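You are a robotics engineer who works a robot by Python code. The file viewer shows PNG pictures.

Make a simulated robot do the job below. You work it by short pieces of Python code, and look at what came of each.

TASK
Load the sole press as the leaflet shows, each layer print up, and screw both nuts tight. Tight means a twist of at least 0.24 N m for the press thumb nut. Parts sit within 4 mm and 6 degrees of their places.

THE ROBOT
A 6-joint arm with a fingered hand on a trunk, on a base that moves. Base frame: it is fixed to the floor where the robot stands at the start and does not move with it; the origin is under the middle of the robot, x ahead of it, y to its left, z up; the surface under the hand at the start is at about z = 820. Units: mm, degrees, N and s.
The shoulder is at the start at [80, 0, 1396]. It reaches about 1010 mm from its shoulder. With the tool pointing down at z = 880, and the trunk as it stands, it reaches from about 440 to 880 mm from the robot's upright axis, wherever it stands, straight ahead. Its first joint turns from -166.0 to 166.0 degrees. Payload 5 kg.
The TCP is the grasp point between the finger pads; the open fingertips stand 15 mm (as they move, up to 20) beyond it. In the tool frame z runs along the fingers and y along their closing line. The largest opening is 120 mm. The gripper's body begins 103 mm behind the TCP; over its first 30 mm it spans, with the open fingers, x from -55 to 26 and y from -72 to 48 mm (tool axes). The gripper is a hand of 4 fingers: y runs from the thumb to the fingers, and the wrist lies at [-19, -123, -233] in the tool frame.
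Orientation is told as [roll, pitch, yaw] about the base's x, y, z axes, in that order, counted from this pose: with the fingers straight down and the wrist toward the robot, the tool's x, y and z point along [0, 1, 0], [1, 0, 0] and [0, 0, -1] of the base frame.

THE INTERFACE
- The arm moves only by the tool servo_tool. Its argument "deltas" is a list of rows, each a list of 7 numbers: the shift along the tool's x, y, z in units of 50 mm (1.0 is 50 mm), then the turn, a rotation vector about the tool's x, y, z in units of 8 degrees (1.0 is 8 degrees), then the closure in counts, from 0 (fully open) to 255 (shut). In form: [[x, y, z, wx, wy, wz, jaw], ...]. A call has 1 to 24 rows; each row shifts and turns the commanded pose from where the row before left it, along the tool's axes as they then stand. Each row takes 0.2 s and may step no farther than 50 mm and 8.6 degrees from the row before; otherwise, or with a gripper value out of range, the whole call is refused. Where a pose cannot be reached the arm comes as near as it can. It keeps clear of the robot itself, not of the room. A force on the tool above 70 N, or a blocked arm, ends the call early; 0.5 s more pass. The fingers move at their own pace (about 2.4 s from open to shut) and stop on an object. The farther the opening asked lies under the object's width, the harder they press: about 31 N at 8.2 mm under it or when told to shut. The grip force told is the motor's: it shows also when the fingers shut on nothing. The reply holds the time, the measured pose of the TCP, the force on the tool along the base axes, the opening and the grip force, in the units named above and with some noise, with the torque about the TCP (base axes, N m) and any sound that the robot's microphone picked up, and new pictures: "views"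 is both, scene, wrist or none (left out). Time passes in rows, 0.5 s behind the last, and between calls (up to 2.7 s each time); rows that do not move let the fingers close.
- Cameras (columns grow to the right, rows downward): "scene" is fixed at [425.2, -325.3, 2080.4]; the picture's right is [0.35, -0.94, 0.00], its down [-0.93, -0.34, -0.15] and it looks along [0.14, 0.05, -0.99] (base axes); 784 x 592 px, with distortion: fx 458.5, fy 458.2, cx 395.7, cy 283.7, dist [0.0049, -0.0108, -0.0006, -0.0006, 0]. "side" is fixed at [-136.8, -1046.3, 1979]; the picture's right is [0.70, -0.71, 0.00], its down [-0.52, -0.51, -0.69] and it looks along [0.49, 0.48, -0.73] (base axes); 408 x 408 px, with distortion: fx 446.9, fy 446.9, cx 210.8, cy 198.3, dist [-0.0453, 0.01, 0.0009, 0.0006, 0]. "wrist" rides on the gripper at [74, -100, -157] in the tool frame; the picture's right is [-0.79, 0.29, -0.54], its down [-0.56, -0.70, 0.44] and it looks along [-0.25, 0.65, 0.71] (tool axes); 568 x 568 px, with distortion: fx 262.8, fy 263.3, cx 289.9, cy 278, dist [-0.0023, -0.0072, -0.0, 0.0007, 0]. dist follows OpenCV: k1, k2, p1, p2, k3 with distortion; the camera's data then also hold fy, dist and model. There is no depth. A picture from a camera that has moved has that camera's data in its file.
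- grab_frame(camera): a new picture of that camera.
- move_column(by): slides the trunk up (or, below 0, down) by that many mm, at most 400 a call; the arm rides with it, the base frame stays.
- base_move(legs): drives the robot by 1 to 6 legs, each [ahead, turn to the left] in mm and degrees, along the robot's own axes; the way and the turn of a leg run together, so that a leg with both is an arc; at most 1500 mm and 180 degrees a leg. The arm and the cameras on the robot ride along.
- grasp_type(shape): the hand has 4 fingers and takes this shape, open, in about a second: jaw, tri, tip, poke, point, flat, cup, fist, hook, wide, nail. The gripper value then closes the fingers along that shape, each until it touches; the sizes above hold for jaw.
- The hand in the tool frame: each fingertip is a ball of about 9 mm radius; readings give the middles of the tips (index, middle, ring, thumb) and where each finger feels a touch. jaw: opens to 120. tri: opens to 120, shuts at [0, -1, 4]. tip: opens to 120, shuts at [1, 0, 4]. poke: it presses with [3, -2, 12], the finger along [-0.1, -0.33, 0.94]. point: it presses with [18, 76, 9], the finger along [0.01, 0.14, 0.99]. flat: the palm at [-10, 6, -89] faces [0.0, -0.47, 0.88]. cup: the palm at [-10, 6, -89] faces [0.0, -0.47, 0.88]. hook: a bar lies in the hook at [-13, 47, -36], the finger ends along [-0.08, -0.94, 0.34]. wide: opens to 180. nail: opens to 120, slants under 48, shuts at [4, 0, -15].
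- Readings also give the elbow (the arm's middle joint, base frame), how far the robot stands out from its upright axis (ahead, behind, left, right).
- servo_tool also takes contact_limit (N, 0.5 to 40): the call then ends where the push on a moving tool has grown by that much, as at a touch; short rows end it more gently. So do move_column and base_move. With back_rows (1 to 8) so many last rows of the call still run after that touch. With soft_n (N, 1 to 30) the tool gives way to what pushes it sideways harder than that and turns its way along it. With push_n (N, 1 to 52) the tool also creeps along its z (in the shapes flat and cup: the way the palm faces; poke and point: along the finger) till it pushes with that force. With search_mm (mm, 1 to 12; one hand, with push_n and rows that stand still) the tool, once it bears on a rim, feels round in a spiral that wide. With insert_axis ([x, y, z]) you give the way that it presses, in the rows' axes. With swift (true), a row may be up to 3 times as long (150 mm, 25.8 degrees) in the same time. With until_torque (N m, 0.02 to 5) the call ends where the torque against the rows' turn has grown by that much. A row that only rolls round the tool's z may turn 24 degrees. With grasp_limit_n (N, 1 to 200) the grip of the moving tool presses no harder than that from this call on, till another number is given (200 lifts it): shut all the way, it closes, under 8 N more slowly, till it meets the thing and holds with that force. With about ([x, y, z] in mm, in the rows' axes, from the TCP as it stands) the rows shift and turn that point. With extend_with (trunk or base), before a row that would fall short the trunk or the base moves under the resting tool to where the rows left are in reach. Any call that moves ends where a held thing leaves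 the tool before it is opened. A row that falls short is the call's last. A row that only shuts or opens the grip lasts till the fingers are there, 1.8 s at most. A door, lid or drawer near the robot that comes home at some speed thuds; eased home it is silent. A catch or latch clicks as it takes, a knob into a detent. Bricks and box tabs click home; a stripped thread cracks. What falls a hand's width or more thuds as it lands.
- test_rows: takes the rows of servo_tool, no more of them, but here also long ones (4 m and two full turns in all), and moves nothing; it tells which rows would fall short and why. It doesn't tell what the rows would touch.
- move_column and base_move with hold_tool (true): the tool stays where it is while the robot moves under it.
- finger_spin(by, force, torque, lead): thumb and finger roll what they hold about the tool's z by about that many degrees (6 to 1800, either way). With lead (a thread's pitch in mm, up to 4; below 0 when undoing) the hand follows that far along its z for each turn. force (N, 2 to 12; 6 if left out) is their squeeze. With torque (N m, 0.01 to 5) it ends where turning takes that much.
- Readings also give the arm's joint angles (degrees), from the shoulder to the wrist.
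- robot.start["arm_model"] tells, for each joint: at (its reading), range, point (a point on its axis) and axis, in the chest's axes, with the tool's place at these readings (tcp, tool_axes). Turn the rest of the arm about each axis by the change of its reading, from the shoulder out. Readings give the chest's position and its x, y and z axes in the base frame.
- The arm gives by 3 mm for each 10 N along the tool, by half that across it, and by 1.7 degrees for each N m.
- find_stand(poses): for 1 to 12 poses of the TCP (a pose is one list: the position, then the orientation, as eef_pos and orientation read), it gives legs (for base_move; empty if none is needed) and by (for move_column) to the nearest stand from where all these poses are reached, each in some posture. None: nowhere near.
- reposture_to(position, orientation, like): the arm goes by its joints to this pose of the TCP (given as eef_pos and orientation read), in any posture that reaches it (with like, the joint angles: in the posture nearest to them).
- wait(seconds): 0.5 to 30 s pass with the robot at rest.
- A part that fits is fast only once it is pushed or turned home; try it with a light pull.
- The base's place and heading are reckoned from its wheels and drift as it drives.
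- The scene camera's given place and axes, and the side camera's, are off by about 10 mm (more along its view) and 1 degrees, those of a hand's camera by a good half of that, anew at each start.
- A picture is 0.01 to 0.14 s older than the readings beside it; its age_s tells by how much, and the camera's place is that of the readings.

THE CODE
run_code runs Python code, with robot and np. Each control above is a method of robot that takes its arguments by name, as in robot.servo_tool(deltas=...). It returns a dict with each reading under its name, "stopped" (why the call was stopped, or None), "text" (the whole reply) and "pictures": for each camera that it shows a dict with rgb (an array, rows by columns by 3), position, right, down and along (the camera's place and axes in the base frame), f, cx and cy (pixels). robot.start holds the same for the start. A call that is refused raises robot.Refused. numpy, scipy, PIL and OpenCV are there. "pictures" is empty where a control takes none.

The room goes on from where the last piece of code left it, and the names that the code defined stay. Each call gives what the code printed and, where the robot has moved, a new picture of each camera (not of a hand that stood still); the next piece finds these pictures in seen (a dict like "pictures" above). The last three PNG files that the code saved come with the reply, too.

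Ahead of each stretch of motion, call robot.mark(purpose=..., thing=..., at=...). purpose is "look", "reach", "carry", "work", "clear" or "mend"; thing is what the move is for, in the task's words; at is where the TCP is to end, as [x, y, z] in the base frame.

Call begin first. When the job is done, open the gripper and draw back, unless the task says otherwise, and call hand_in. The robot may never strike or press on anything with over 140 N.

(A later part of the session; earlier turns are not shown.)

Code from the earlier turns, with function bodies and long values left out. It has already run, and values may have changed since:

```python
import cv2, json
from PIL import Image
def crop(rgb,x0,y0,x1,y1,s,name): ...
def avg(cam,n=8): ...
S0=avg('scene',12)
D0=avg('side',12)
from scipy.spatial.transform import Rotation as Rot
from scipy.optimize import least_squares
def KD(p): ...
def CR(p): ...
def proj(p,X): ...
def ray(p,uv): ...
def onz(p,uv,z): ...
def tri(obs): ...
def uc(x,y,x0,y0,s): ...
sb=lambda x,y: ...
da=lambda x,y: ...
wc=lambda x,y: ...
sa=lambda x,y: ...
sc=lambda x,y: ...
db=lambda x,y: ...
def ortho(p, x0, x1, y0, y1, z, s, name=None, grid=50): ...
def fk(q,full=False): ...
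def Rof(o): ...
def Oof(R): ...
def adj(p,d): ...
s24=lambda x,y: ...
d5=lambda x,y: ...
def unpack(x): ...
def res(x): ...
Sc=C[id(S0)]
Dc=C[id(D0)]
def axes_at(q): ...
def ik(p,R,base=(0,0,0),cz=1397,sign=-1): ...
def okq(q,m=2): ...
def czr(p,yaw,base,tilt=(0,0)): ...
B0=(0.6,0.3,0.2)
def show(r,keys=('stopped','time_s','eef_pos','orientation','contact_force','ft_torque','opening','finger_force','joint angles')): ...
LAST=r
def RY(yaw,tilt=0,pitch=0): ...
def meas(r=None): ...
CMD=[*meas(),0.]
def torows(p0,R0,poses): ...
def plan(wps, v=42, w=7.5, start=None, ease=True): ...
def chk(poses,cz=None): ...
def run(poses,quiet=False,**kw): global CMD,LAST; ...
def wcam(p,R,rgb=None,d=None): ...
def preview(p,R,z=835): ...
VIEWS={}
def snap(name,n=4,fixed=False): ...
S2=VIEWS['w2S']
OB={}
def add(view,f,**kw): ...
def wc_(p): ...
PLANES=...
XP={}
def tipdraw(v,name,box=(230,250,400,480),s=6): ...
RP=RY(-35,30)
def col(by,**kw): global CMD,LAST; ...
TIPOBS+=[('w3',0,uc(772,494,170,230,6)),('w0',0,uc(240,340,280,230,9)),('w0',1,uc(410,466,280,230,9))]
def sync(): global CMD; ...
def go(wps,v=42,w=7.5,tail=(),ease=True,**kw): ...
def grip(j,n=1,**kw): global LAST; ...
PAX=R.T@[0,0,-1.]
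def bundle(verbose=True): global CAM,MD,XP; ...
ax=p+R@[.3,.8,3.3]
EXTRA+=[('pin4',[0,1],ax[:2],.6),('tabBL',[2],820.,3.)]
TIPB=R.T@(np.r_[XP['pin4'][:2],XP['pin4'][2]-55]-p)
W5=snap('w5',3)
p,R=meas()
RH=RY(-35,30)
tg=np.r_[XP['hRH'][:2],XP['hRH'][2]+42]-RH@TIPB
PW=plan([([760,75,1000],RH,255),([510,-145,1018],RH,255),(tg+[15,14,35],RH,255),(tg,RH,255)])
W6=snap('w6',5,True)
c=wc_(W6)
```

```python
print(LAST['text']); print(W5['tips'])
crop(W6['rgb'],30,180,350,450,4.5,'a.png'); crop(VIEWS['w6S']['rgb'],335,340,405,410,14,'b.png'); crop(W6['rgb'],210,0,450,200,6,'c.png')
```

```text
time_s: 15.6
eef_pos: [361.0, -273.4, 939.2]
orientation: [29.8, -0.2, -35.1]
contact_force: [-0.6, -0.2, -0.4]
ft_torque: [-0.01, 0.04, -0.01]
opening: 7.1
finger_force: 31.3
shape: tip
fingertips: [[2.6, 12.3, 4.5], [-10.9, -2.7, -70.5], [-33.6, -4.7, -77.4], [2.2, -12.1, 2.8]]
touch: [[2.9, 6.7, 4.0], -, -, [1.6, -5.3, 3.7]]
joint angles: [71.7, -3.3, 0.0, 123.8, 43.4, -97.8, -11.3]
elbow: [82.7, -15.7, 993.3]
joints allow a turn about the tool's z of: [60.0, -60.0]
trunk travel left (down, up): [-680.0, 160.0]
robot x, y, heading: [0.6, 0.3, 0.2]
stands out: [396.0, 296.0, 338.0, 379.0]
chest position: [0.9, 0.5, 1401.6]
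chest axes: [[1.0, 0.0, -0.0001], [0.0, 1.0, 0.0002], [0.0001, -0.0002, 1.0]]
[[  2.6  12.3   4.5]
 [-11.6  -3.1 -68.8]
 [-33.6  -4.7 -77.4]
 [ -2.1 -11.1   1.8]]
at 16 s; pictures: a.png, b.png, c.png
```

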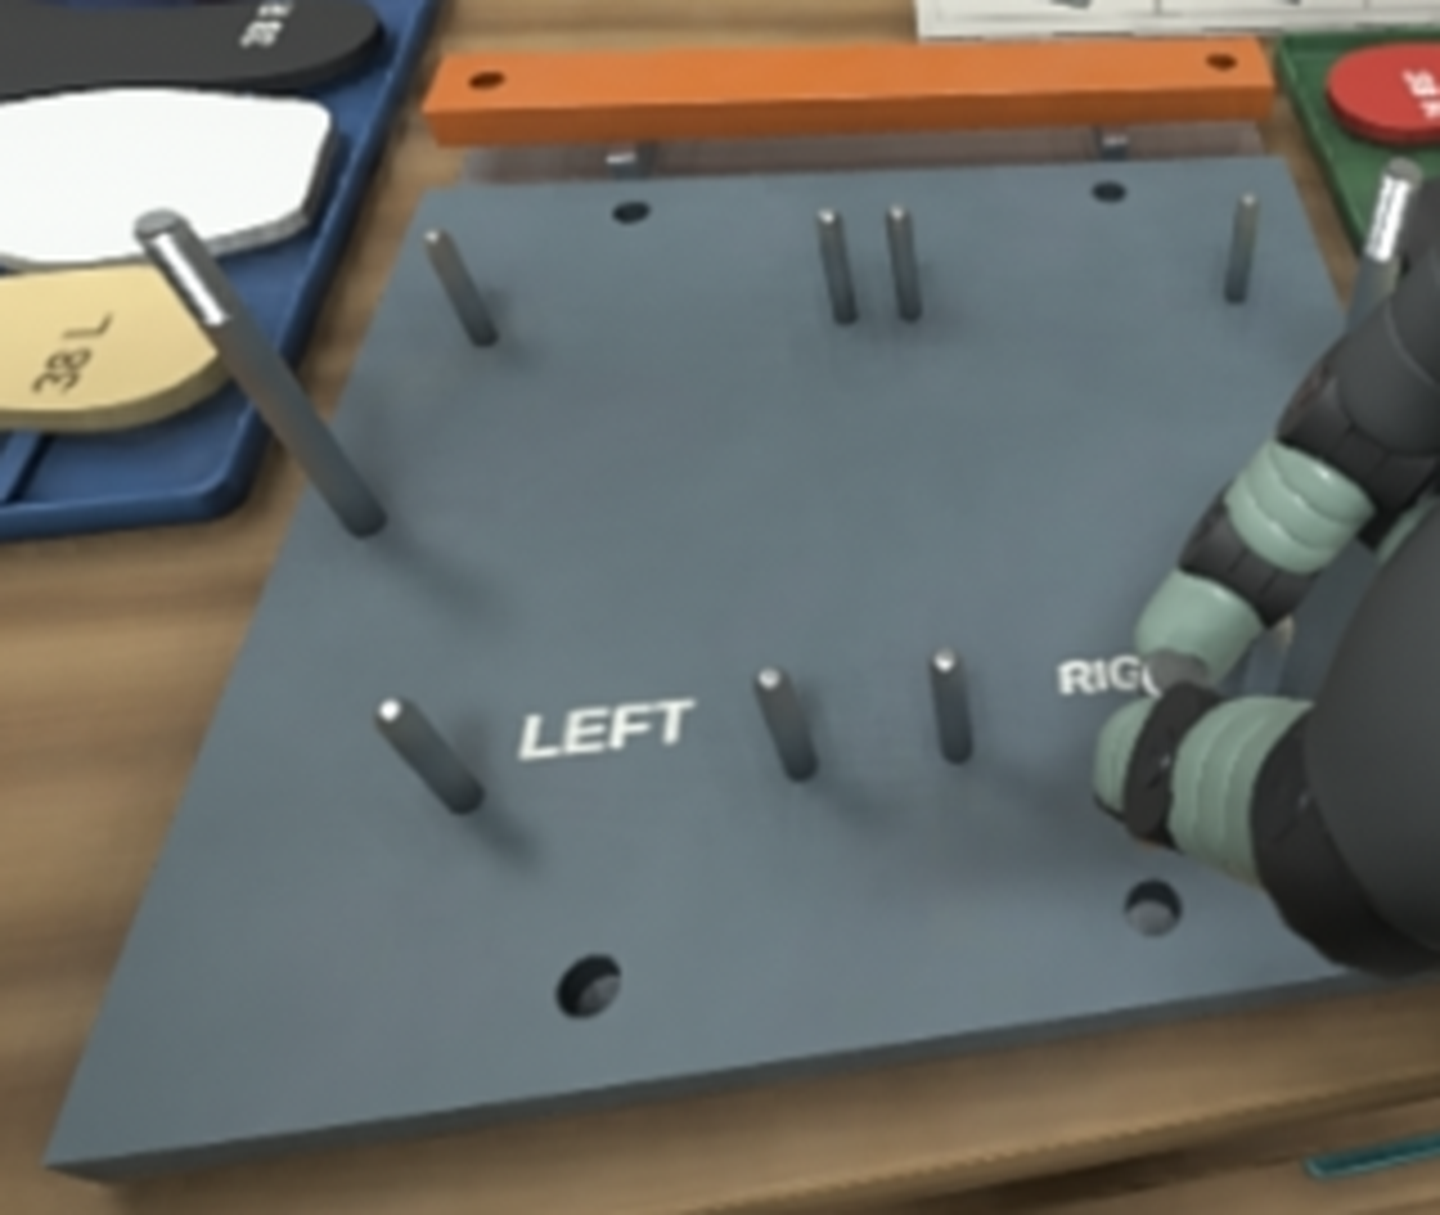

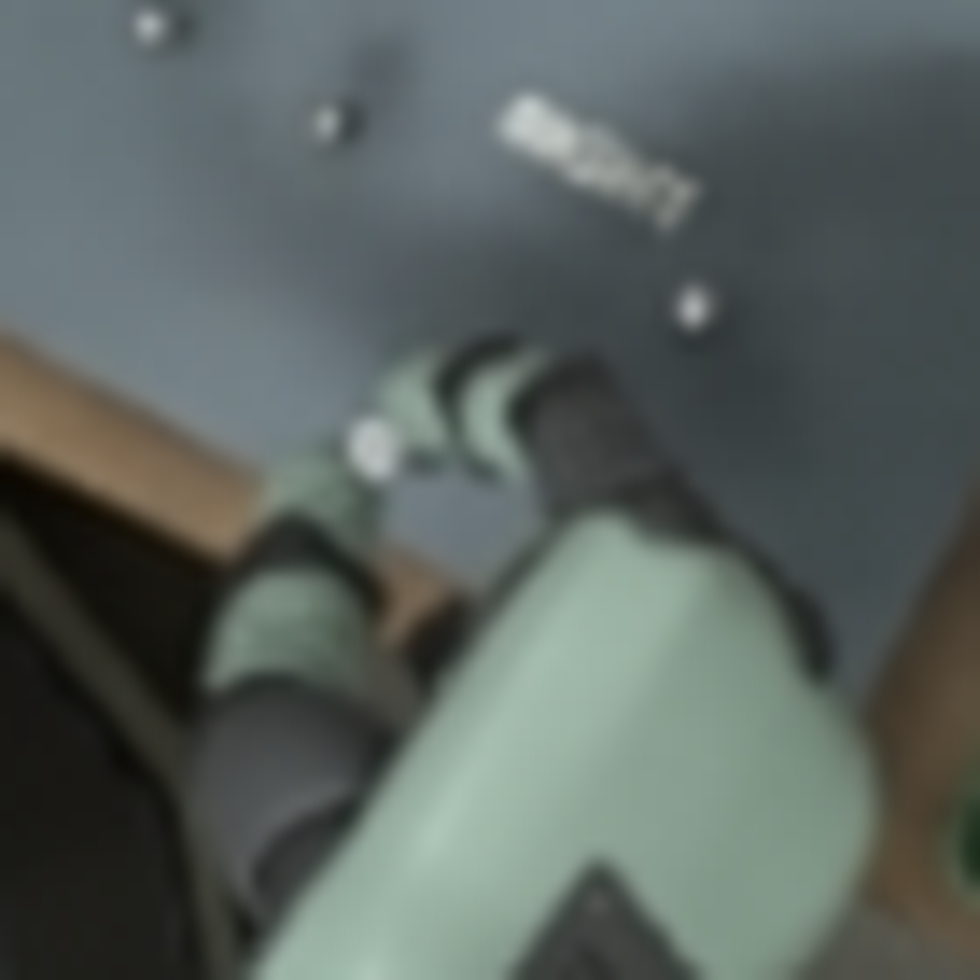

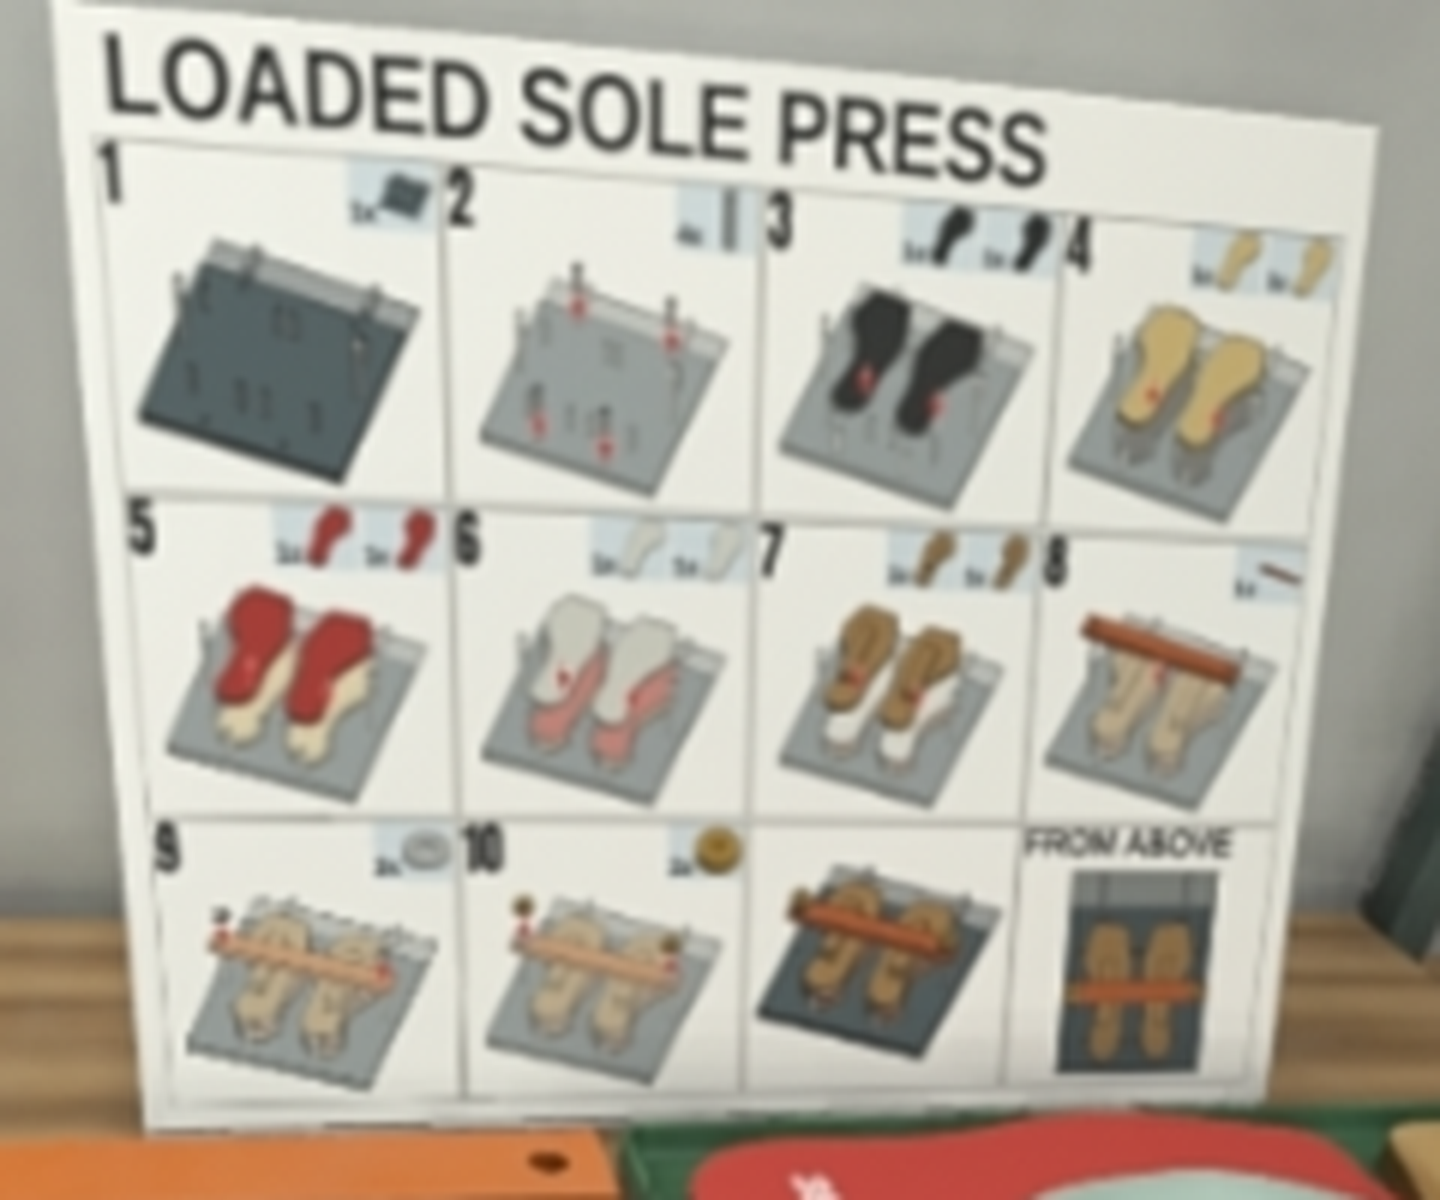

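```python
add('w6',lambda x,y:uc(x,y,30,180,4.5),hLH=(588,986),hRH=(1153,908),hLT=(631,212),hRT=(1109,191),barL=(487,80),barR=(1221,62),plFL=(46,1164),plTL=(427,188),plTR=(1283,157),studL=(159,222),studR=(1403,168),gLo=(433,235),gLi=(827,215),gRi=(897,211),gRo=(1248,199),gHLo=(389,709),gHLi=(768,677),gHRi=(944,658))
OB['hRH']['w6']=uc(604,853,200,260,7)
add('w6',lambda x,y:uc(x,y,210,0,6),leafBL=(146,1137),leafTR=(1380,128))
bundle(['hLH','hRH','hLT','hRT','pin4','studL','studR'])
W6b=snap('w6b',16)
def drawpin(v,top,axis,L,box,s,name,gain=1):
    c=wc_(v); im=np.array(crop(np.clip(v['rgb'].astype(float)*gain,0,255).astype(np.uint8),*box,s,name))
    for ax,colr in axis:
        e1=np.cross(ax,[0,1,0]); e1/=np.linalg.norm(e1); e2=np.cross(ax,e1); a=np.linspace(0,6.283,40)
        for d in (0,L):
            Xs=top+ax*d+6*(np.cos(a)[:,None]*e1+np.sin(a)[:,None]*e2)
            cv2.polylines(im,[np.round((proj(c,v['eef']+Xs@v['R'].T)-box[:2]+.5)*s-.5).astype(np.int32)],True,colr,1)
    Image.fromarray(im).save(name)
top=np.array([2.2,.6,3.8])-PAX*7.5
drawpin(W6b,top,[(PAX,(255,255,0)),(PAX+[0,-.1,0],(255,0,0))],55,(260,315,320,390),16,'a.png',1.5)
crop(np.clip(W6b['rgb']*1.5,0,255).astype(np.uint8),260,315,320,390,16,'b.png');crop(np.clip(W5['rgb']*1.5,0,255).astype(np.uint8),260,315,320,390,16,'c.png')
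```

```text
cost 57.2 
 [[  4.36  -4.57 -12.26  -0.28   0.11  -1.06]
 [ -1.78   3.59   0.78   0.41   0.07   0.16]
 [ -0.2   -1.49   4.21  -0.23  -0.44   0.17]] sd mount [0.58 0.69 1.32 0.1  0.08 0.06]
hLT [ 644.   -170.1   843.18] sd [0.9 0.6 1.4] 5 
hRT [ 618.65 -336.24  843.07] sd [1.  0.7 1.4] 5 
hLH [ 380.98 -154.59  843.09] sd [0.8 0.7 1.4] 3 
hRH [ 362.8  -272.59  843.09] sd [0.9 0.8 1.4] 3 
studR [ 480.17 -366.91  944.88] sd [0.9 0.8 1.4] 4 
pin4 [900.79 195.97 879.76] sd [0.6 0.5 1.2] 4 
leafBL [ 768.48 -291.92  826.55] sd [1.  0.7 1.7] 5 {'w6': [0.3, -1.0]}
blkFR [885.1  184.31 837.66] sd [1.  0.8 1.8] 2 {'w2': [-1.9, 0.2]}
plTR [ 626.27 -409.4   843.02] sd [1.1 0.8 1.4] 3 {'S': [0.1, -0.9]}
barFL [ 690.51 -107.53  863.63] sd [1.  0.7 1.3] 2 {'w0': [-0.8, 0.4]}
studL [ 520.94 -100.43  944.76] sd [1.1 0.8 1.4] 2
at 16 s; pictures: a.png, b.png, c.png
```

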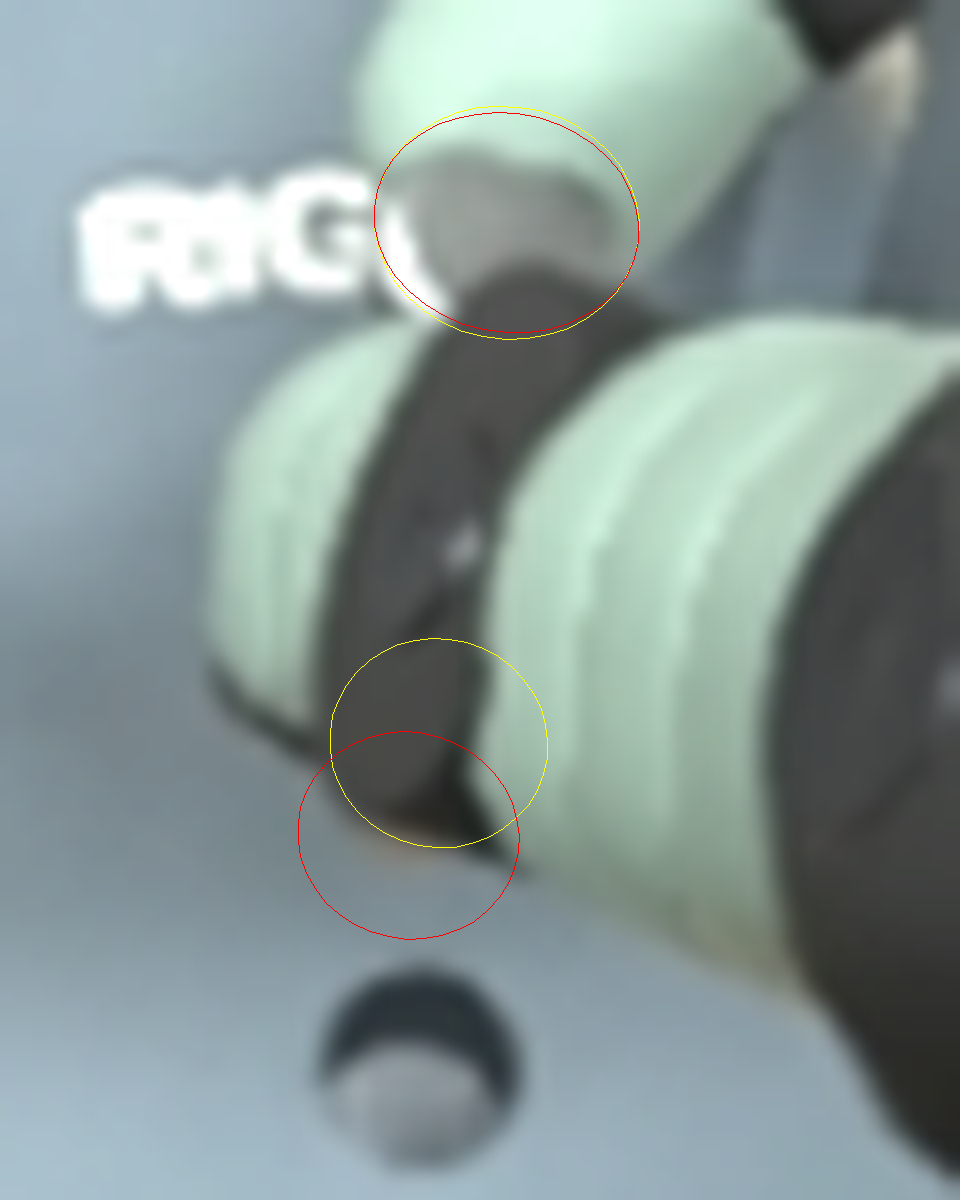

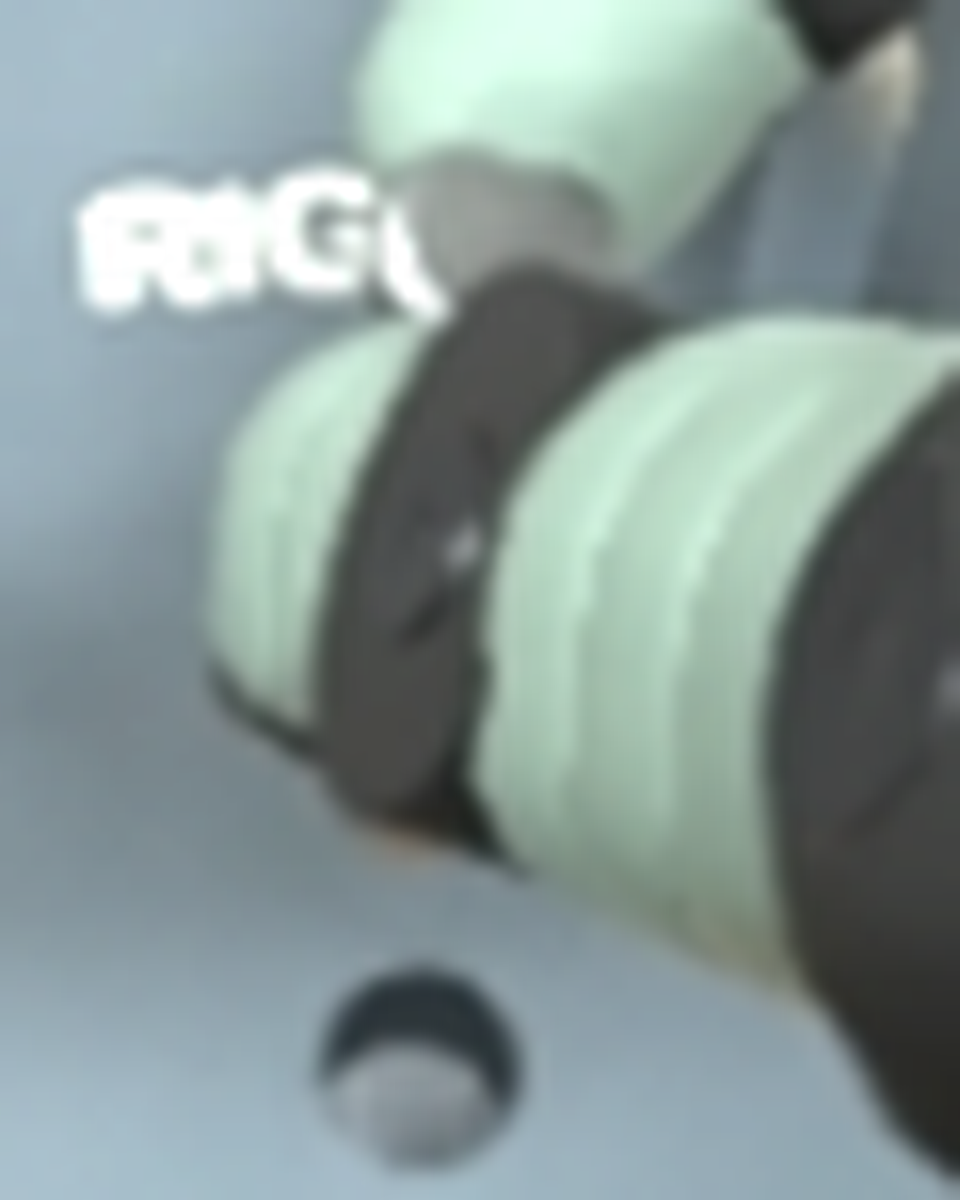

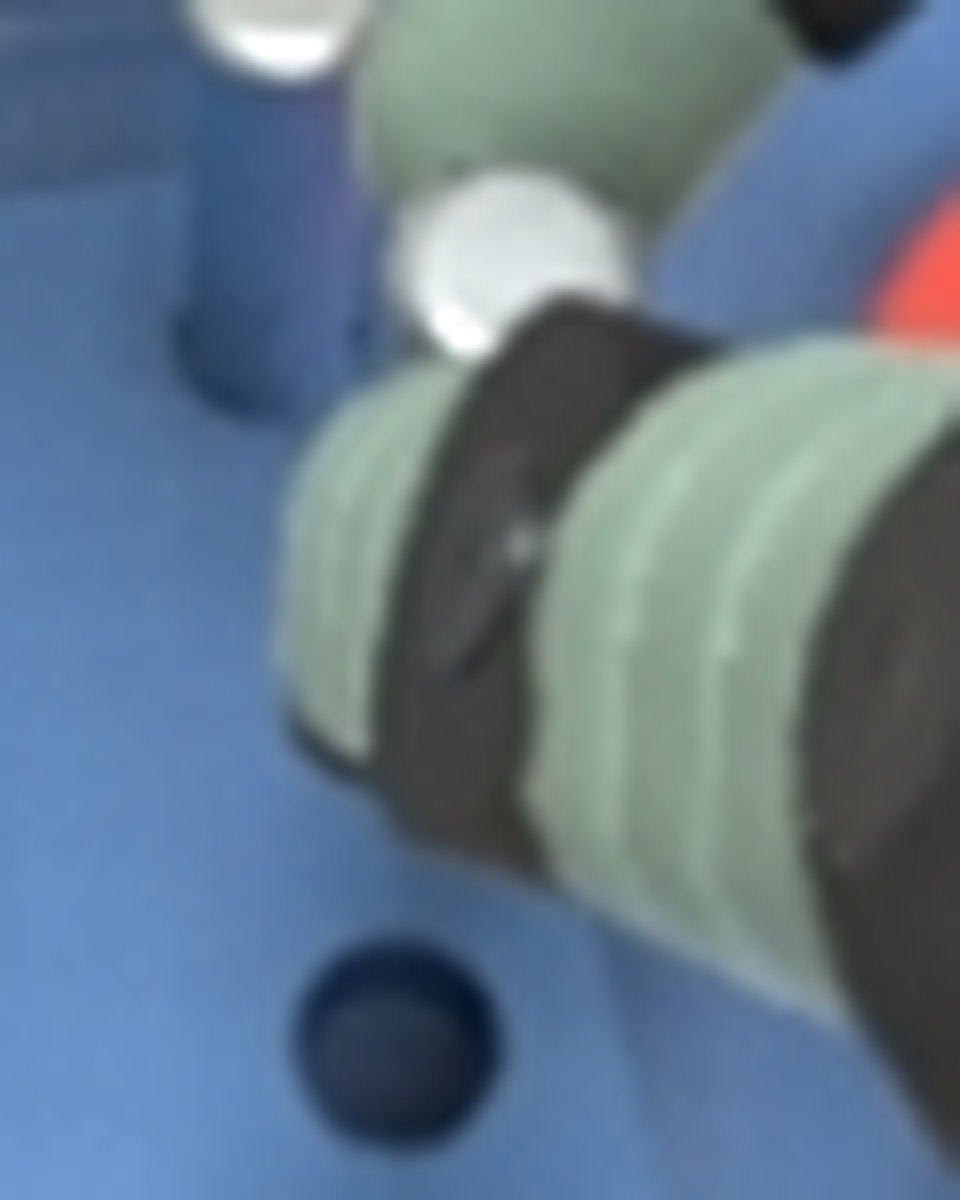

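```python
c=wc_(W6b); zt=(W6b['eef']+W6b['R']@(top+55*PAX))[2]
tipw=onz(c,uc(412,765,260,315,16),zt); TIPB=W6b['R'].T@(tipw-W6b['eef']); print(TIPB,top+55*PAX)
TIPB=.7*TIPB+.3*(top+55*PAX)
tg=np.r_[XP['hRH'][:2],XP['hRH'][2]+5]-RH@TIPB
r=go([(tg,RH,255)],v=18)
p,R=meas(); print('tip off',p+R@TIPB-XP['hRH'])
```

```text
[-20.79  -1.1   45.37] [-21.62   0.68  44.89]
stopped=None | time_s=16.7 | eef_pos=[360.7, -276.9, 896.7] | orientation=[30.2, 0.0, -35.0] | contact_force=[-0.4, 0.7, 0.0] | ft_torque=[-0.01, 0.01, 0.01] | opening=7.1 | finger_force=30.7 | joint angles=[71.9, -4.9, 0.0, 117.8, 43.1, -92.6, -16.5] | cz 1401.6
  err [-0.04 -0.39 -1.08] [ 0.16 -0.11 -0.  ]
tip off [ 0.05 -0.24  3.94]
at 17 s; pictures: scene, wrist, side
```

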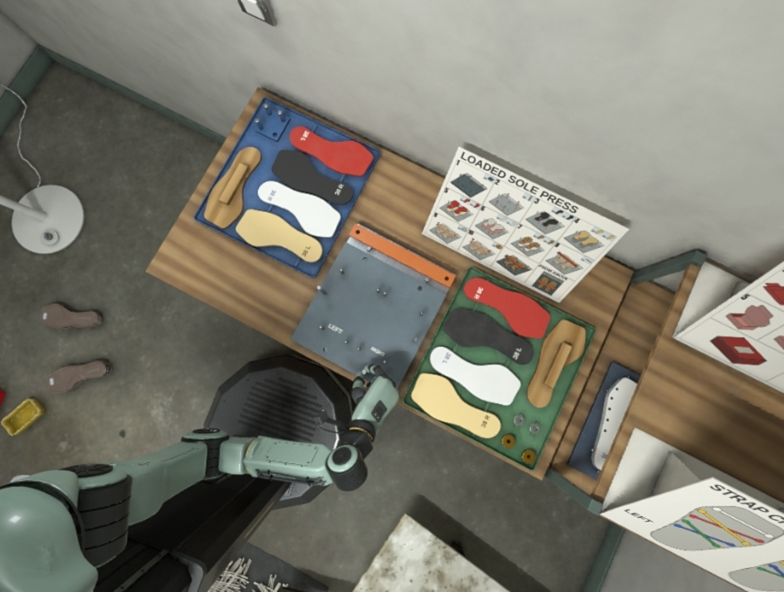

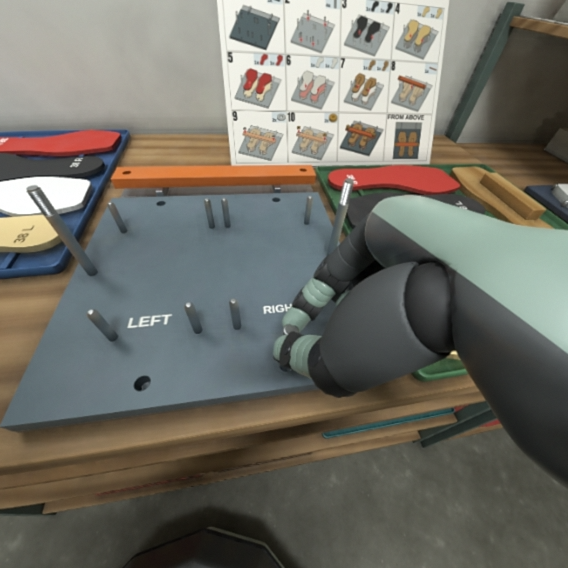

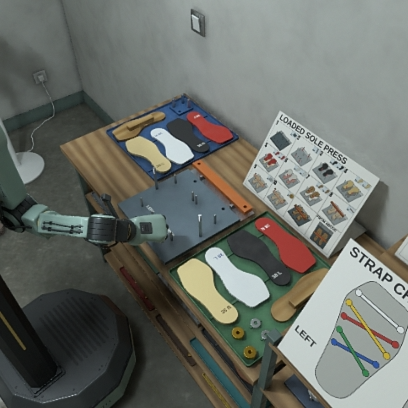

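```python
def press(n,search=None,rows=6,**kw):
    global LAST
    p,R=meas(); a=R.T@[0,0,-1.]
    if search: kw['search_mm']=search
    r=robot.servo_tool(deltas=[[0,0,0,0,0,0,float(CMD[2])]]*rows,push_n=n,insert_axis=[float(v) for v in a],**kw); LAST=r; sync()
    print(r['text'].split('joint angles')[0]); print('moved',meas()[0]-p); return r
p,R=meas(); robot.mark(purpose='work',thing='pin',at=list(map(float,p-[0,0,16])))
r=press(14,4); print(r['text'][-400:])
p,R=meas(); print('tip off',p+R@TIPB-XP['hRH'])
W7=snap('w7',4); crop(np.clip(W7['rgb']*1.4,0,255).astype(np.uint8),260,315,320,390,14,'a.png')
```

```text
time_s: 26.1
eef_pos: [359.7, -278.1, 877.4]
orientation: [31.4, -1.0, -34.3]
contact_force: [0.8, -0.7, 2.9]
mean force: [0.27, -0.19, 3.66]
ft_torque: [-0.01, 0.02, 0.03]
opening: 7.4
finger_force: 31.1
shape: tip
fingertips: [[3.2, 10.7, 4.0], [-10.6, -2.4, -69.7], [-34.3, -3.3, -77.7], [1.7, -12.4, 3.5]]
touch: [[2.7, 6.0, 4.6], -, -, [3.3, -5.8, 3.2]]

moved [ -1.   -1.2 -19.3]
]
the tool went since the first touch: [-1.1, 0.1, -13.0]
trunk travel left (down, up): [-680.0, 160.0]
robot x, y, heading: [0.6, 0.3, 0.2]
stands out: [395.0, 296.0, 338.0, 385.0]
chest position: [0.9, 0.7, 1401.3]
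chest axes: [[1.0, 0.0, -0.0001], [0.0, 1.0, 0.0], [0.0001, 0.0, 1.0]]
stopped in row 6: it sank and bears again, or is held from two sides; the commanded pose is now the measured one
tip off [  0.31  -1.05 -15.26]
at 26 s; pictures: scene, wrist, side, a.png
```

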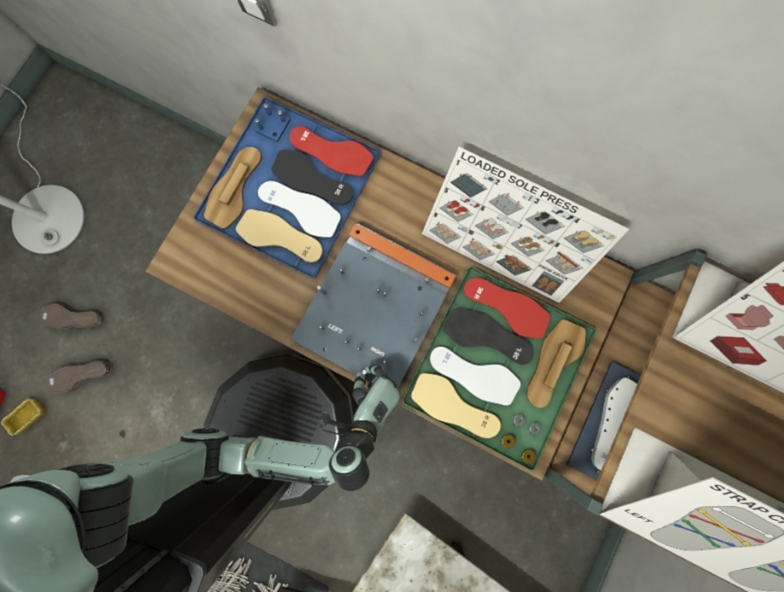

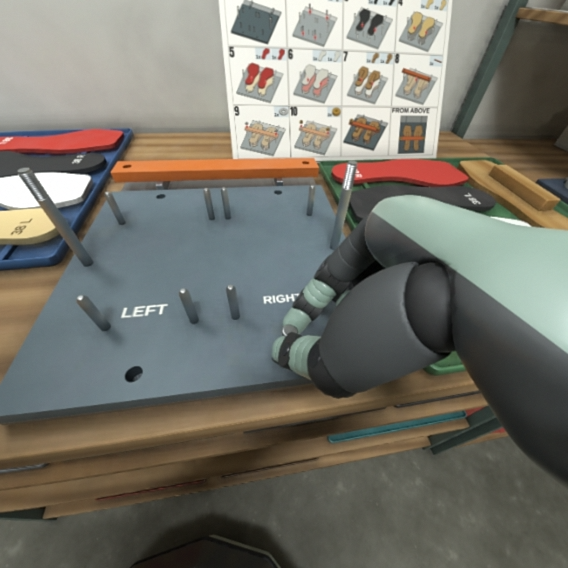

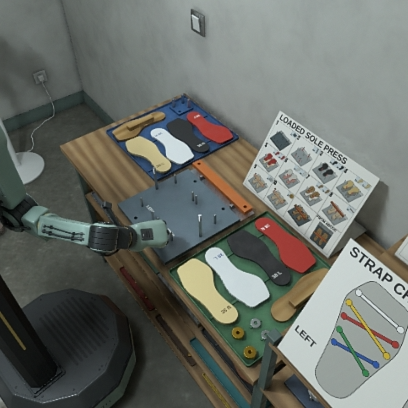

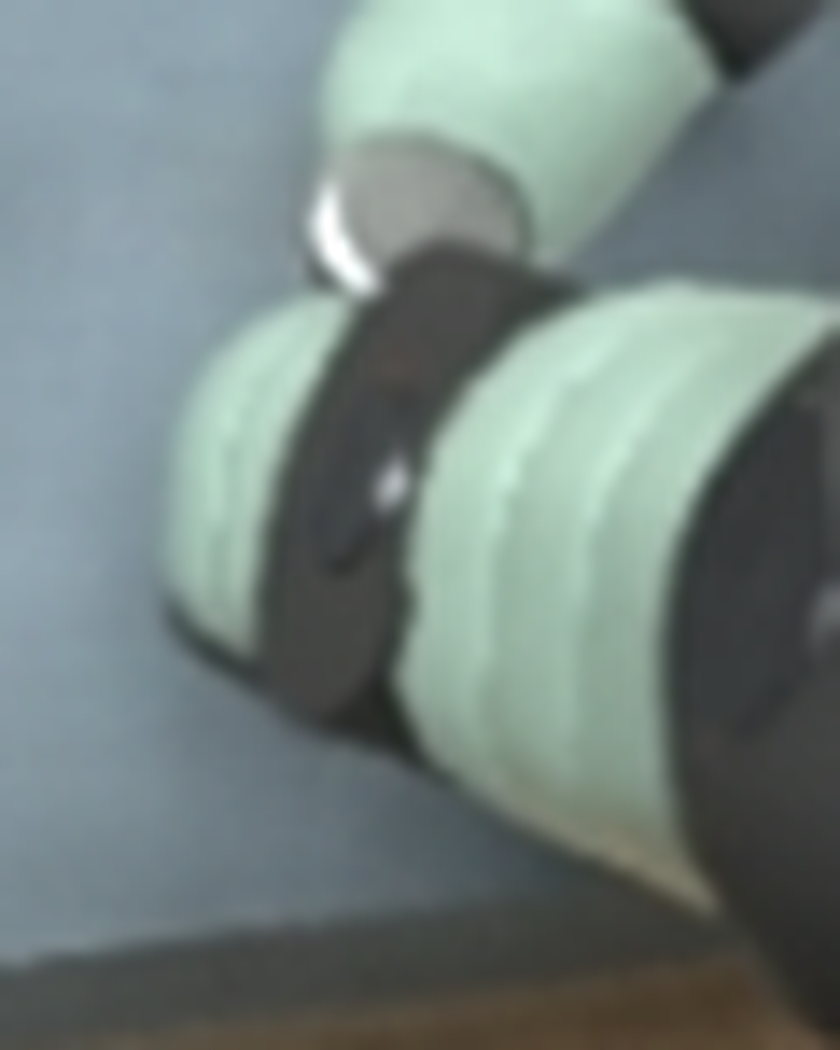

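```python
def nudge(d,hold=2,**kw):
    global LAST
    p,R=meas(); j=float(CMD[2])
    r=robot.servo_tool(deltas=[[*map(float,R.T@np.array(d,float)/50),0,0,0,j]]+[[0,0,0,0,0,0,j]]*hold,**kw); LAST=r; sync(); show(r); print('  moved',meas()[0]-p,'mean force',r.get('mean force')); return r
r=nudge([0,0,2.5],3)
```

```text
stopped=None | time_s=27.0 | eef_pos=[362.1, -278.1, 878.3] | orientation=[31.4, -0.8, -34.4] | contact_force=[0.3, -0.5, -0.7] | ft_torque=[-0.02, -0.01, 0.0] | opening=7.4 | finger_force=30.6 | joint angles=[72.9, -5.2, 0.0, 114.2, 45.0, -90.6, -19.9] | cz 1401.5
  moved [2.4 0.  0.9] mean force [0.03, -0.43, -0.38]
at 27 s; pictures: scene, wrist, side
```

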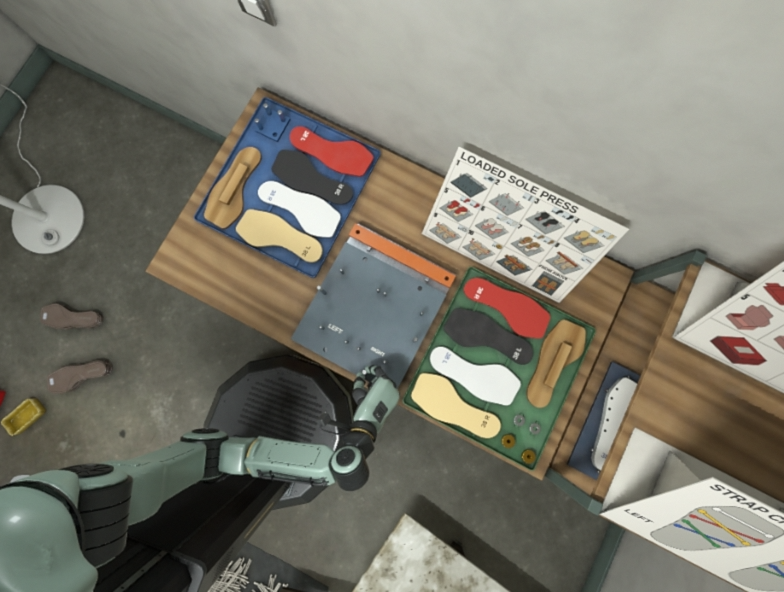

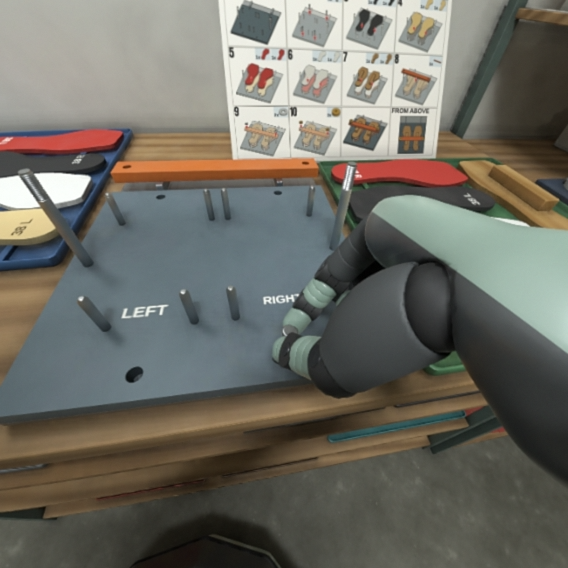

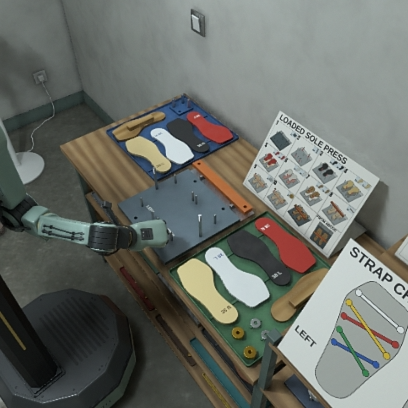

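```python
sync(); p,R=meas()
r=run([(p-[0,0,3*i],R,255) for i in range(1,6)],contact_limit=25); print(r['text'])
print(W7['position'],snap('t',3)['position'])
```

```text
stopped=None | time_s=28.5 | eef_pos=[358.7, -283.8, 866.7] | orientation=[31.4, -1.1, -34.7] | contact_force=[-2.8, -9.7, 5.0] | ft_torque=[0.03, 0.0, -0.02] | opening=7.2 | finger_force=0.1 | joint angles=[73.3, -5.3, 0.0, 112.2, 45.2, -89.1, -21.6] | cz 1400.0
  err [-3.4 -5.7  3.4] [-0.17 -0.25 -0.3 ]
time_s: 28.5
eef_pos: [358.7, -283.8, 866.7]
orientation: [31.4, -1.1, -34.7]
contact_force: [-2.8, -9.7, 5.0]
ft_torque: [0.03, 0.0, -0.02]
opening: 7.2
finger_force: 0.1
shape: tip
fingertips: [[2.8, 6.3, 2.8], [-10.6, -2.4, -69.7], [-34.3, -3.3, -77.7], [0.5, -5.5, -0.1]]
joint angles: [73.3, -5.3, 0.0, 112.2, 45.2, -89.1, -21.6]
elbow: [77.5, 0.8, 992.0]
joints allow a turn about the tool's z of: [80.0, -60.0]
trunk travel left (down, up): [-680.0, 160.0]
robot x, y, heading: [0.5, 0.3, 0.1]
stands out: [392.0, 296.0, 338.0, 390.0]
chest position: [0.2, -2.2, 1400.0]
chest axes: [[1.0, -0.0009, 0.0004], [0.0009, 1.0, 0.0019], [-0.0004, -0.0019, 1.0]]
[ 264.7 -236.6 1049.6] [ 262.3 -240.2 1036.7]
at 29 s; pictures: scene, wrist, side
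```

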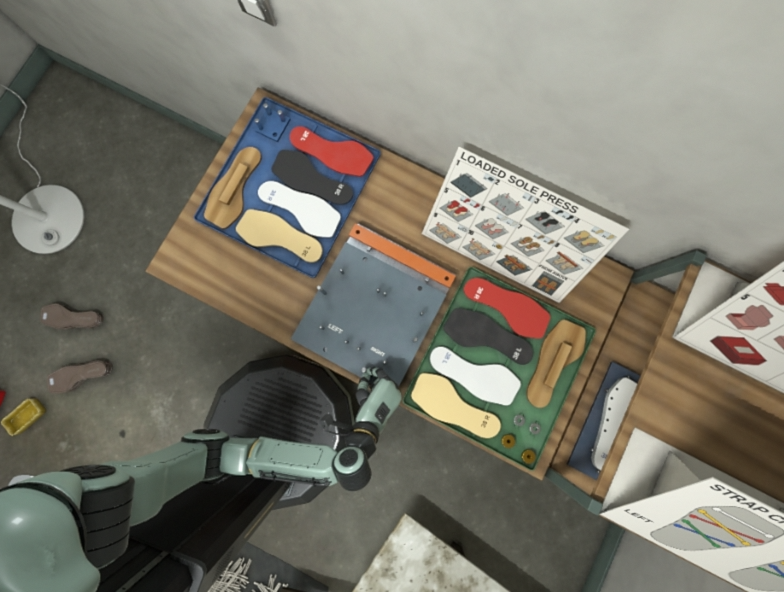

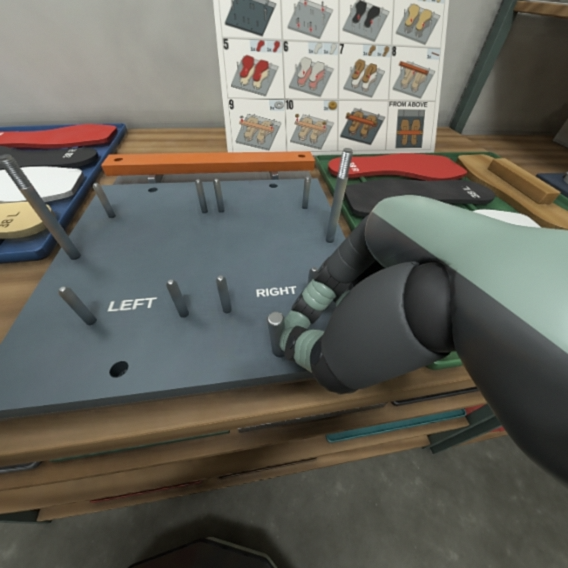

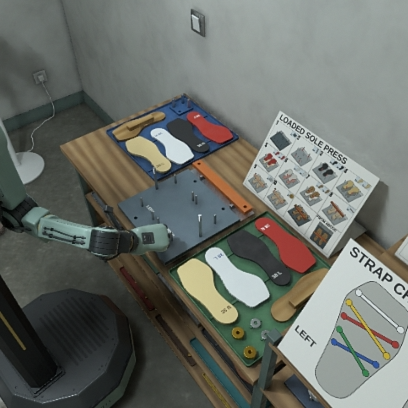

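```python
print(np.array([robot.grab_frame(camera='wrist')['pictures']['wrist']['position'] for _ in range(5)]))
robot.mark(purpose='clear',thing='pin',at=[352,-293,915])
p0=CMD[0].copy(); Rc=CMD[1]
PW=[(p0+[-6,-10,4],Rc,255),(p0+[-9,-14,18],Rc,255),(p0+[-9,-14,45],Rc,255)]
PW+=plan([(p0+[0,0,100],RP,198)],start=list(PW[-1]),ease=False)
r=run(PW)
W8=snap('w8',5); crop(W8['rgb'],150,300,350,480,6,'a.png')
```

```text
[[ 262.3 -240.2 1036.7]
 [ 262.3 -240.2 1036.7]
 [ 262.3 -240.2 1036.7]
 [ 262.3 -240.2 1036.7]
 [ 262.3 -240.2 1036.7]]
stopped=stopped in row 3: the held thing left the tool; the commanded pose is now the measured one | time_s=29.5 | eef_pos=[353.4, -287.5, 873.6] | orientation=[31.4, -1.1, -34.3] | contact_force=[0.2, 0.6, 0.1] | ft_torque=[-0.01, -0.01, 0.01] | opening=4.0 | finger_force=10.4 | joint angles=[74.6, -4.2, 0.0, 112.2, 45.6, -91.0, -21.7] | cz 1401.0
  err [ -8.7  -9.4 -89.7] [ 0.53 -1.7   0.71]
at 30 s; pictures: scene, wrist, side, a.png
```

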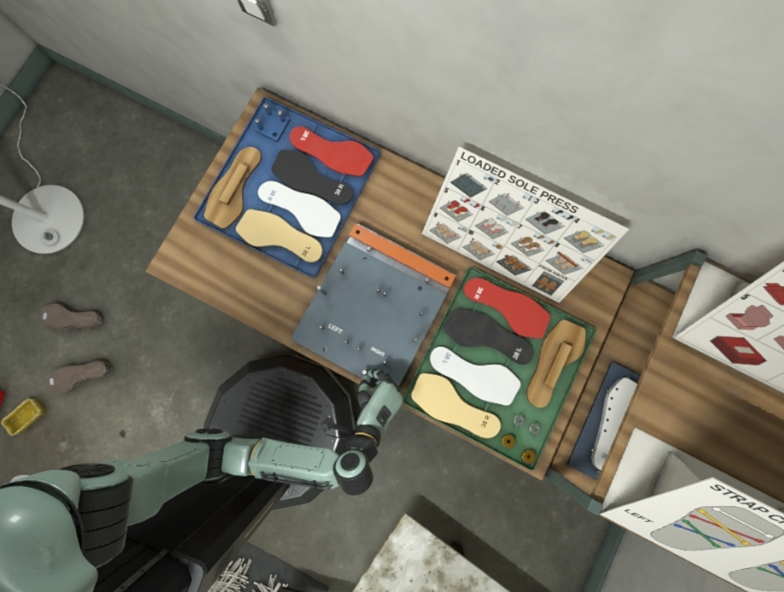

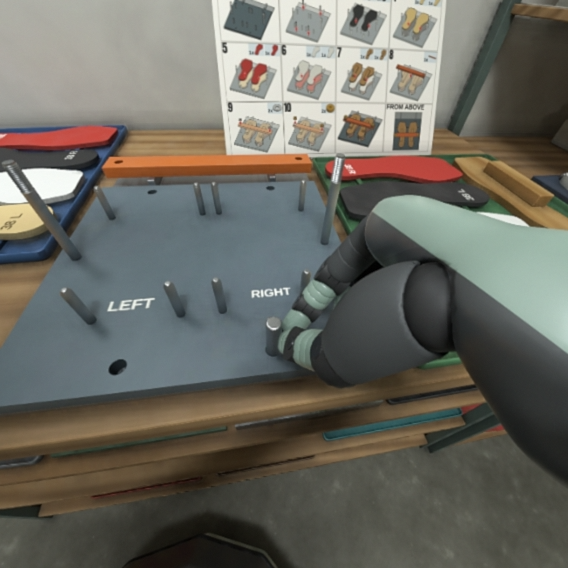

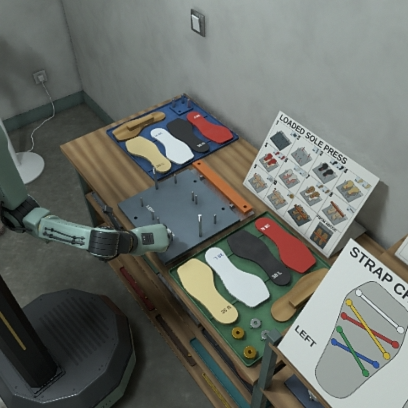

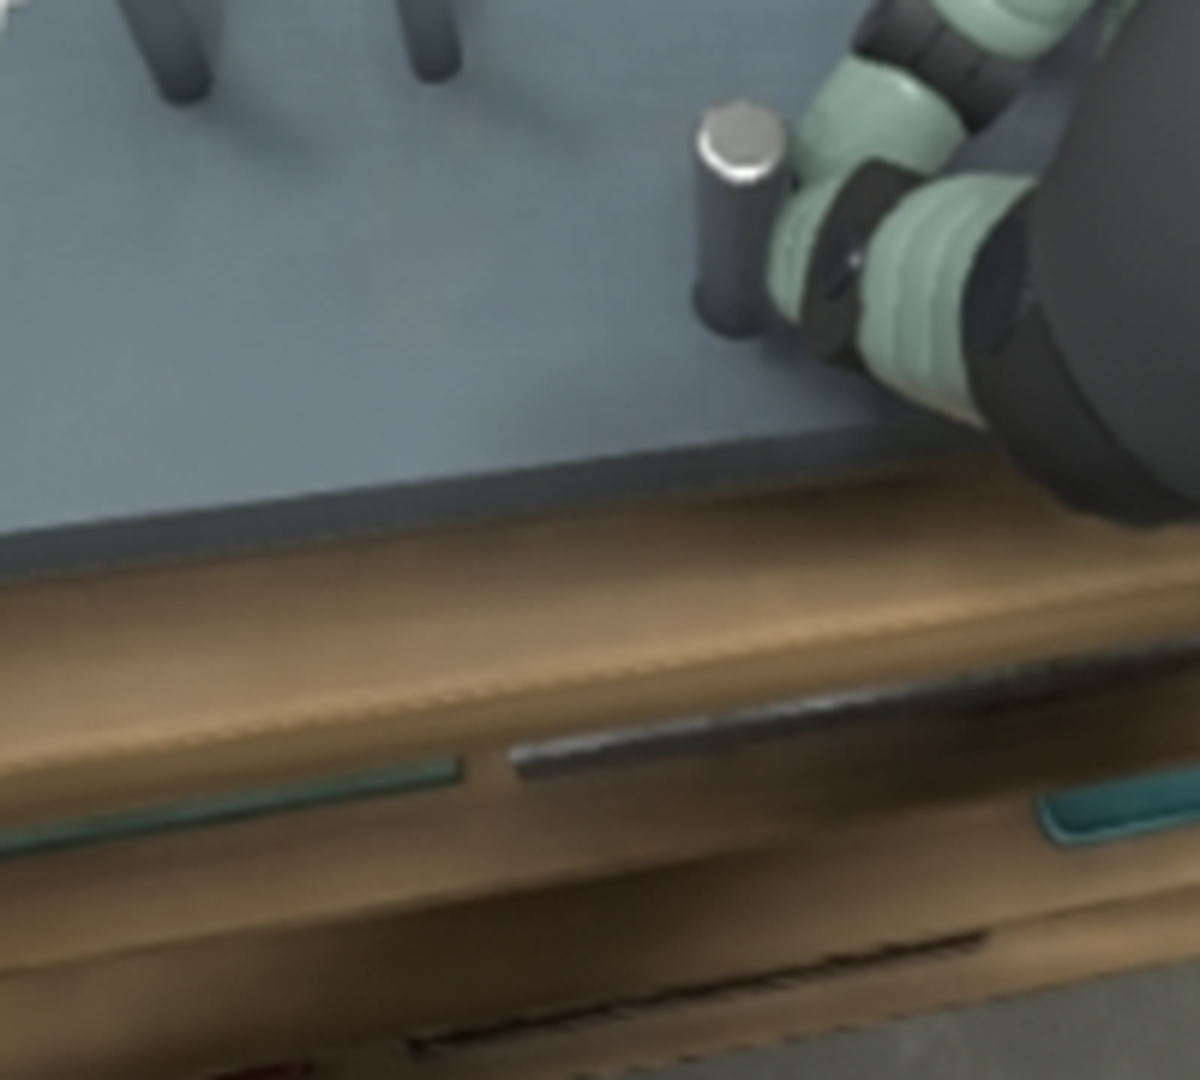

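```python
c=wc_(W8); b=onz(c,uc(738,298,150,300,6),843.1); print('base',b,XP['hRH'])
for z in (879,881,883,885): print(z,onz(c,uc(741,136,150,300,6),z))
Sn=avg('scene',10)
def shift(a,b,box):
    x0,y0,x1,y1=box; g=lambda im:cv2.cvtColor(im[y0:y1,x0:x1],cv2.COLOR_RGB2GRAY).astype(np.float32)
    M=np.eye(2,3,dtype=np.float32); cv2.findTransformECC(g(a),g(b),M,cv2.MOTION_TRANSLATION,(3,100,1e-6),None,1); return M[:,2]
print(shift(S2['rgb'],Sn['rgb'],(420,262,458,298)),shift(S2['rgb'],Sn['rgb'],(315,318,350,340)),shift(S2['rgb'],Sn['rgb'],(460,150,560,200)))
g3=np.r_[XP['pin3'][:2],XP['pin3'][2]-9]-RP@np.array([2.0,0.3,3.8])
robot.mark(purpose='reach',thing='pin',at=list(map(float,g3)))
sync(); p0=CMD[0].copy(); CMD[2]=255
PW=plan([(p0+[-1,-2,45],RP,255),([410,-240,1000],RP,198),([520,-140,1020],RP,198),([780,110,1000],RP,198),(g3+[0,0,80],RP,198)]); chk(PW)
r=run(PW); r=col(-55)
W9=snap('w9',4); tipdraw(W9,'a.png',(200,260,360,430),7)
```

```text
base [ 362.81 -272.98  843.1 ] [ 362.8  -272.59  843.09]
879 [ 365.24 -274.01  879.  ]
881 [ 363.97 -273.67  881.  ]
883 [ 362.7  -273.33  883.  ]
885 [ 361.44 -272.99  885.  ]
[-0.  0.] [0.04 0.01] [ 0. -0.]
22 rows; q min [ -17.   -3.    0.   44.  -18. -101.  -19.] max [ 75.  49.   0. 135.  45. -50.  68.]
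stopped=None | time_s=34.7 | eef_pos=[903.7, 236.0, 954.5] | orientation=[30.4, 0.2, -35.0] | contact_force=[-1.0, 0.2, 0.0] | ft_torque=[0.0, 0.0, -0.01] | opening=26.9 | finger_force=0.0 | joint angles=[-16.9, 49.3, 0.0, 44.2, -16.9, -49.9, 68.1] | cz 1399.9
  err [-0.24 -1.68  1.49] [ 0.44 -0.07 -0.  ]
stopped=None | time_s=35.9 | eef_pos=[902.7, 237.3, 899.8] | orientation=[30.3, 0.2, -35.0] | contact_force=[-0.1, 0.1, -0.5] | ft_torque=[0.0, 0.0, 0.0] | opening=26.9 | finger_force=0.0 | joint angles=[-16.9, 49.4, 0.0, 43.9, -17.0, -49.8, 68.2] | cz 1346.0
  err [-1.24 -0.38  1.79]
at 36 s; pictures: scene, wrist, side, a.png
```

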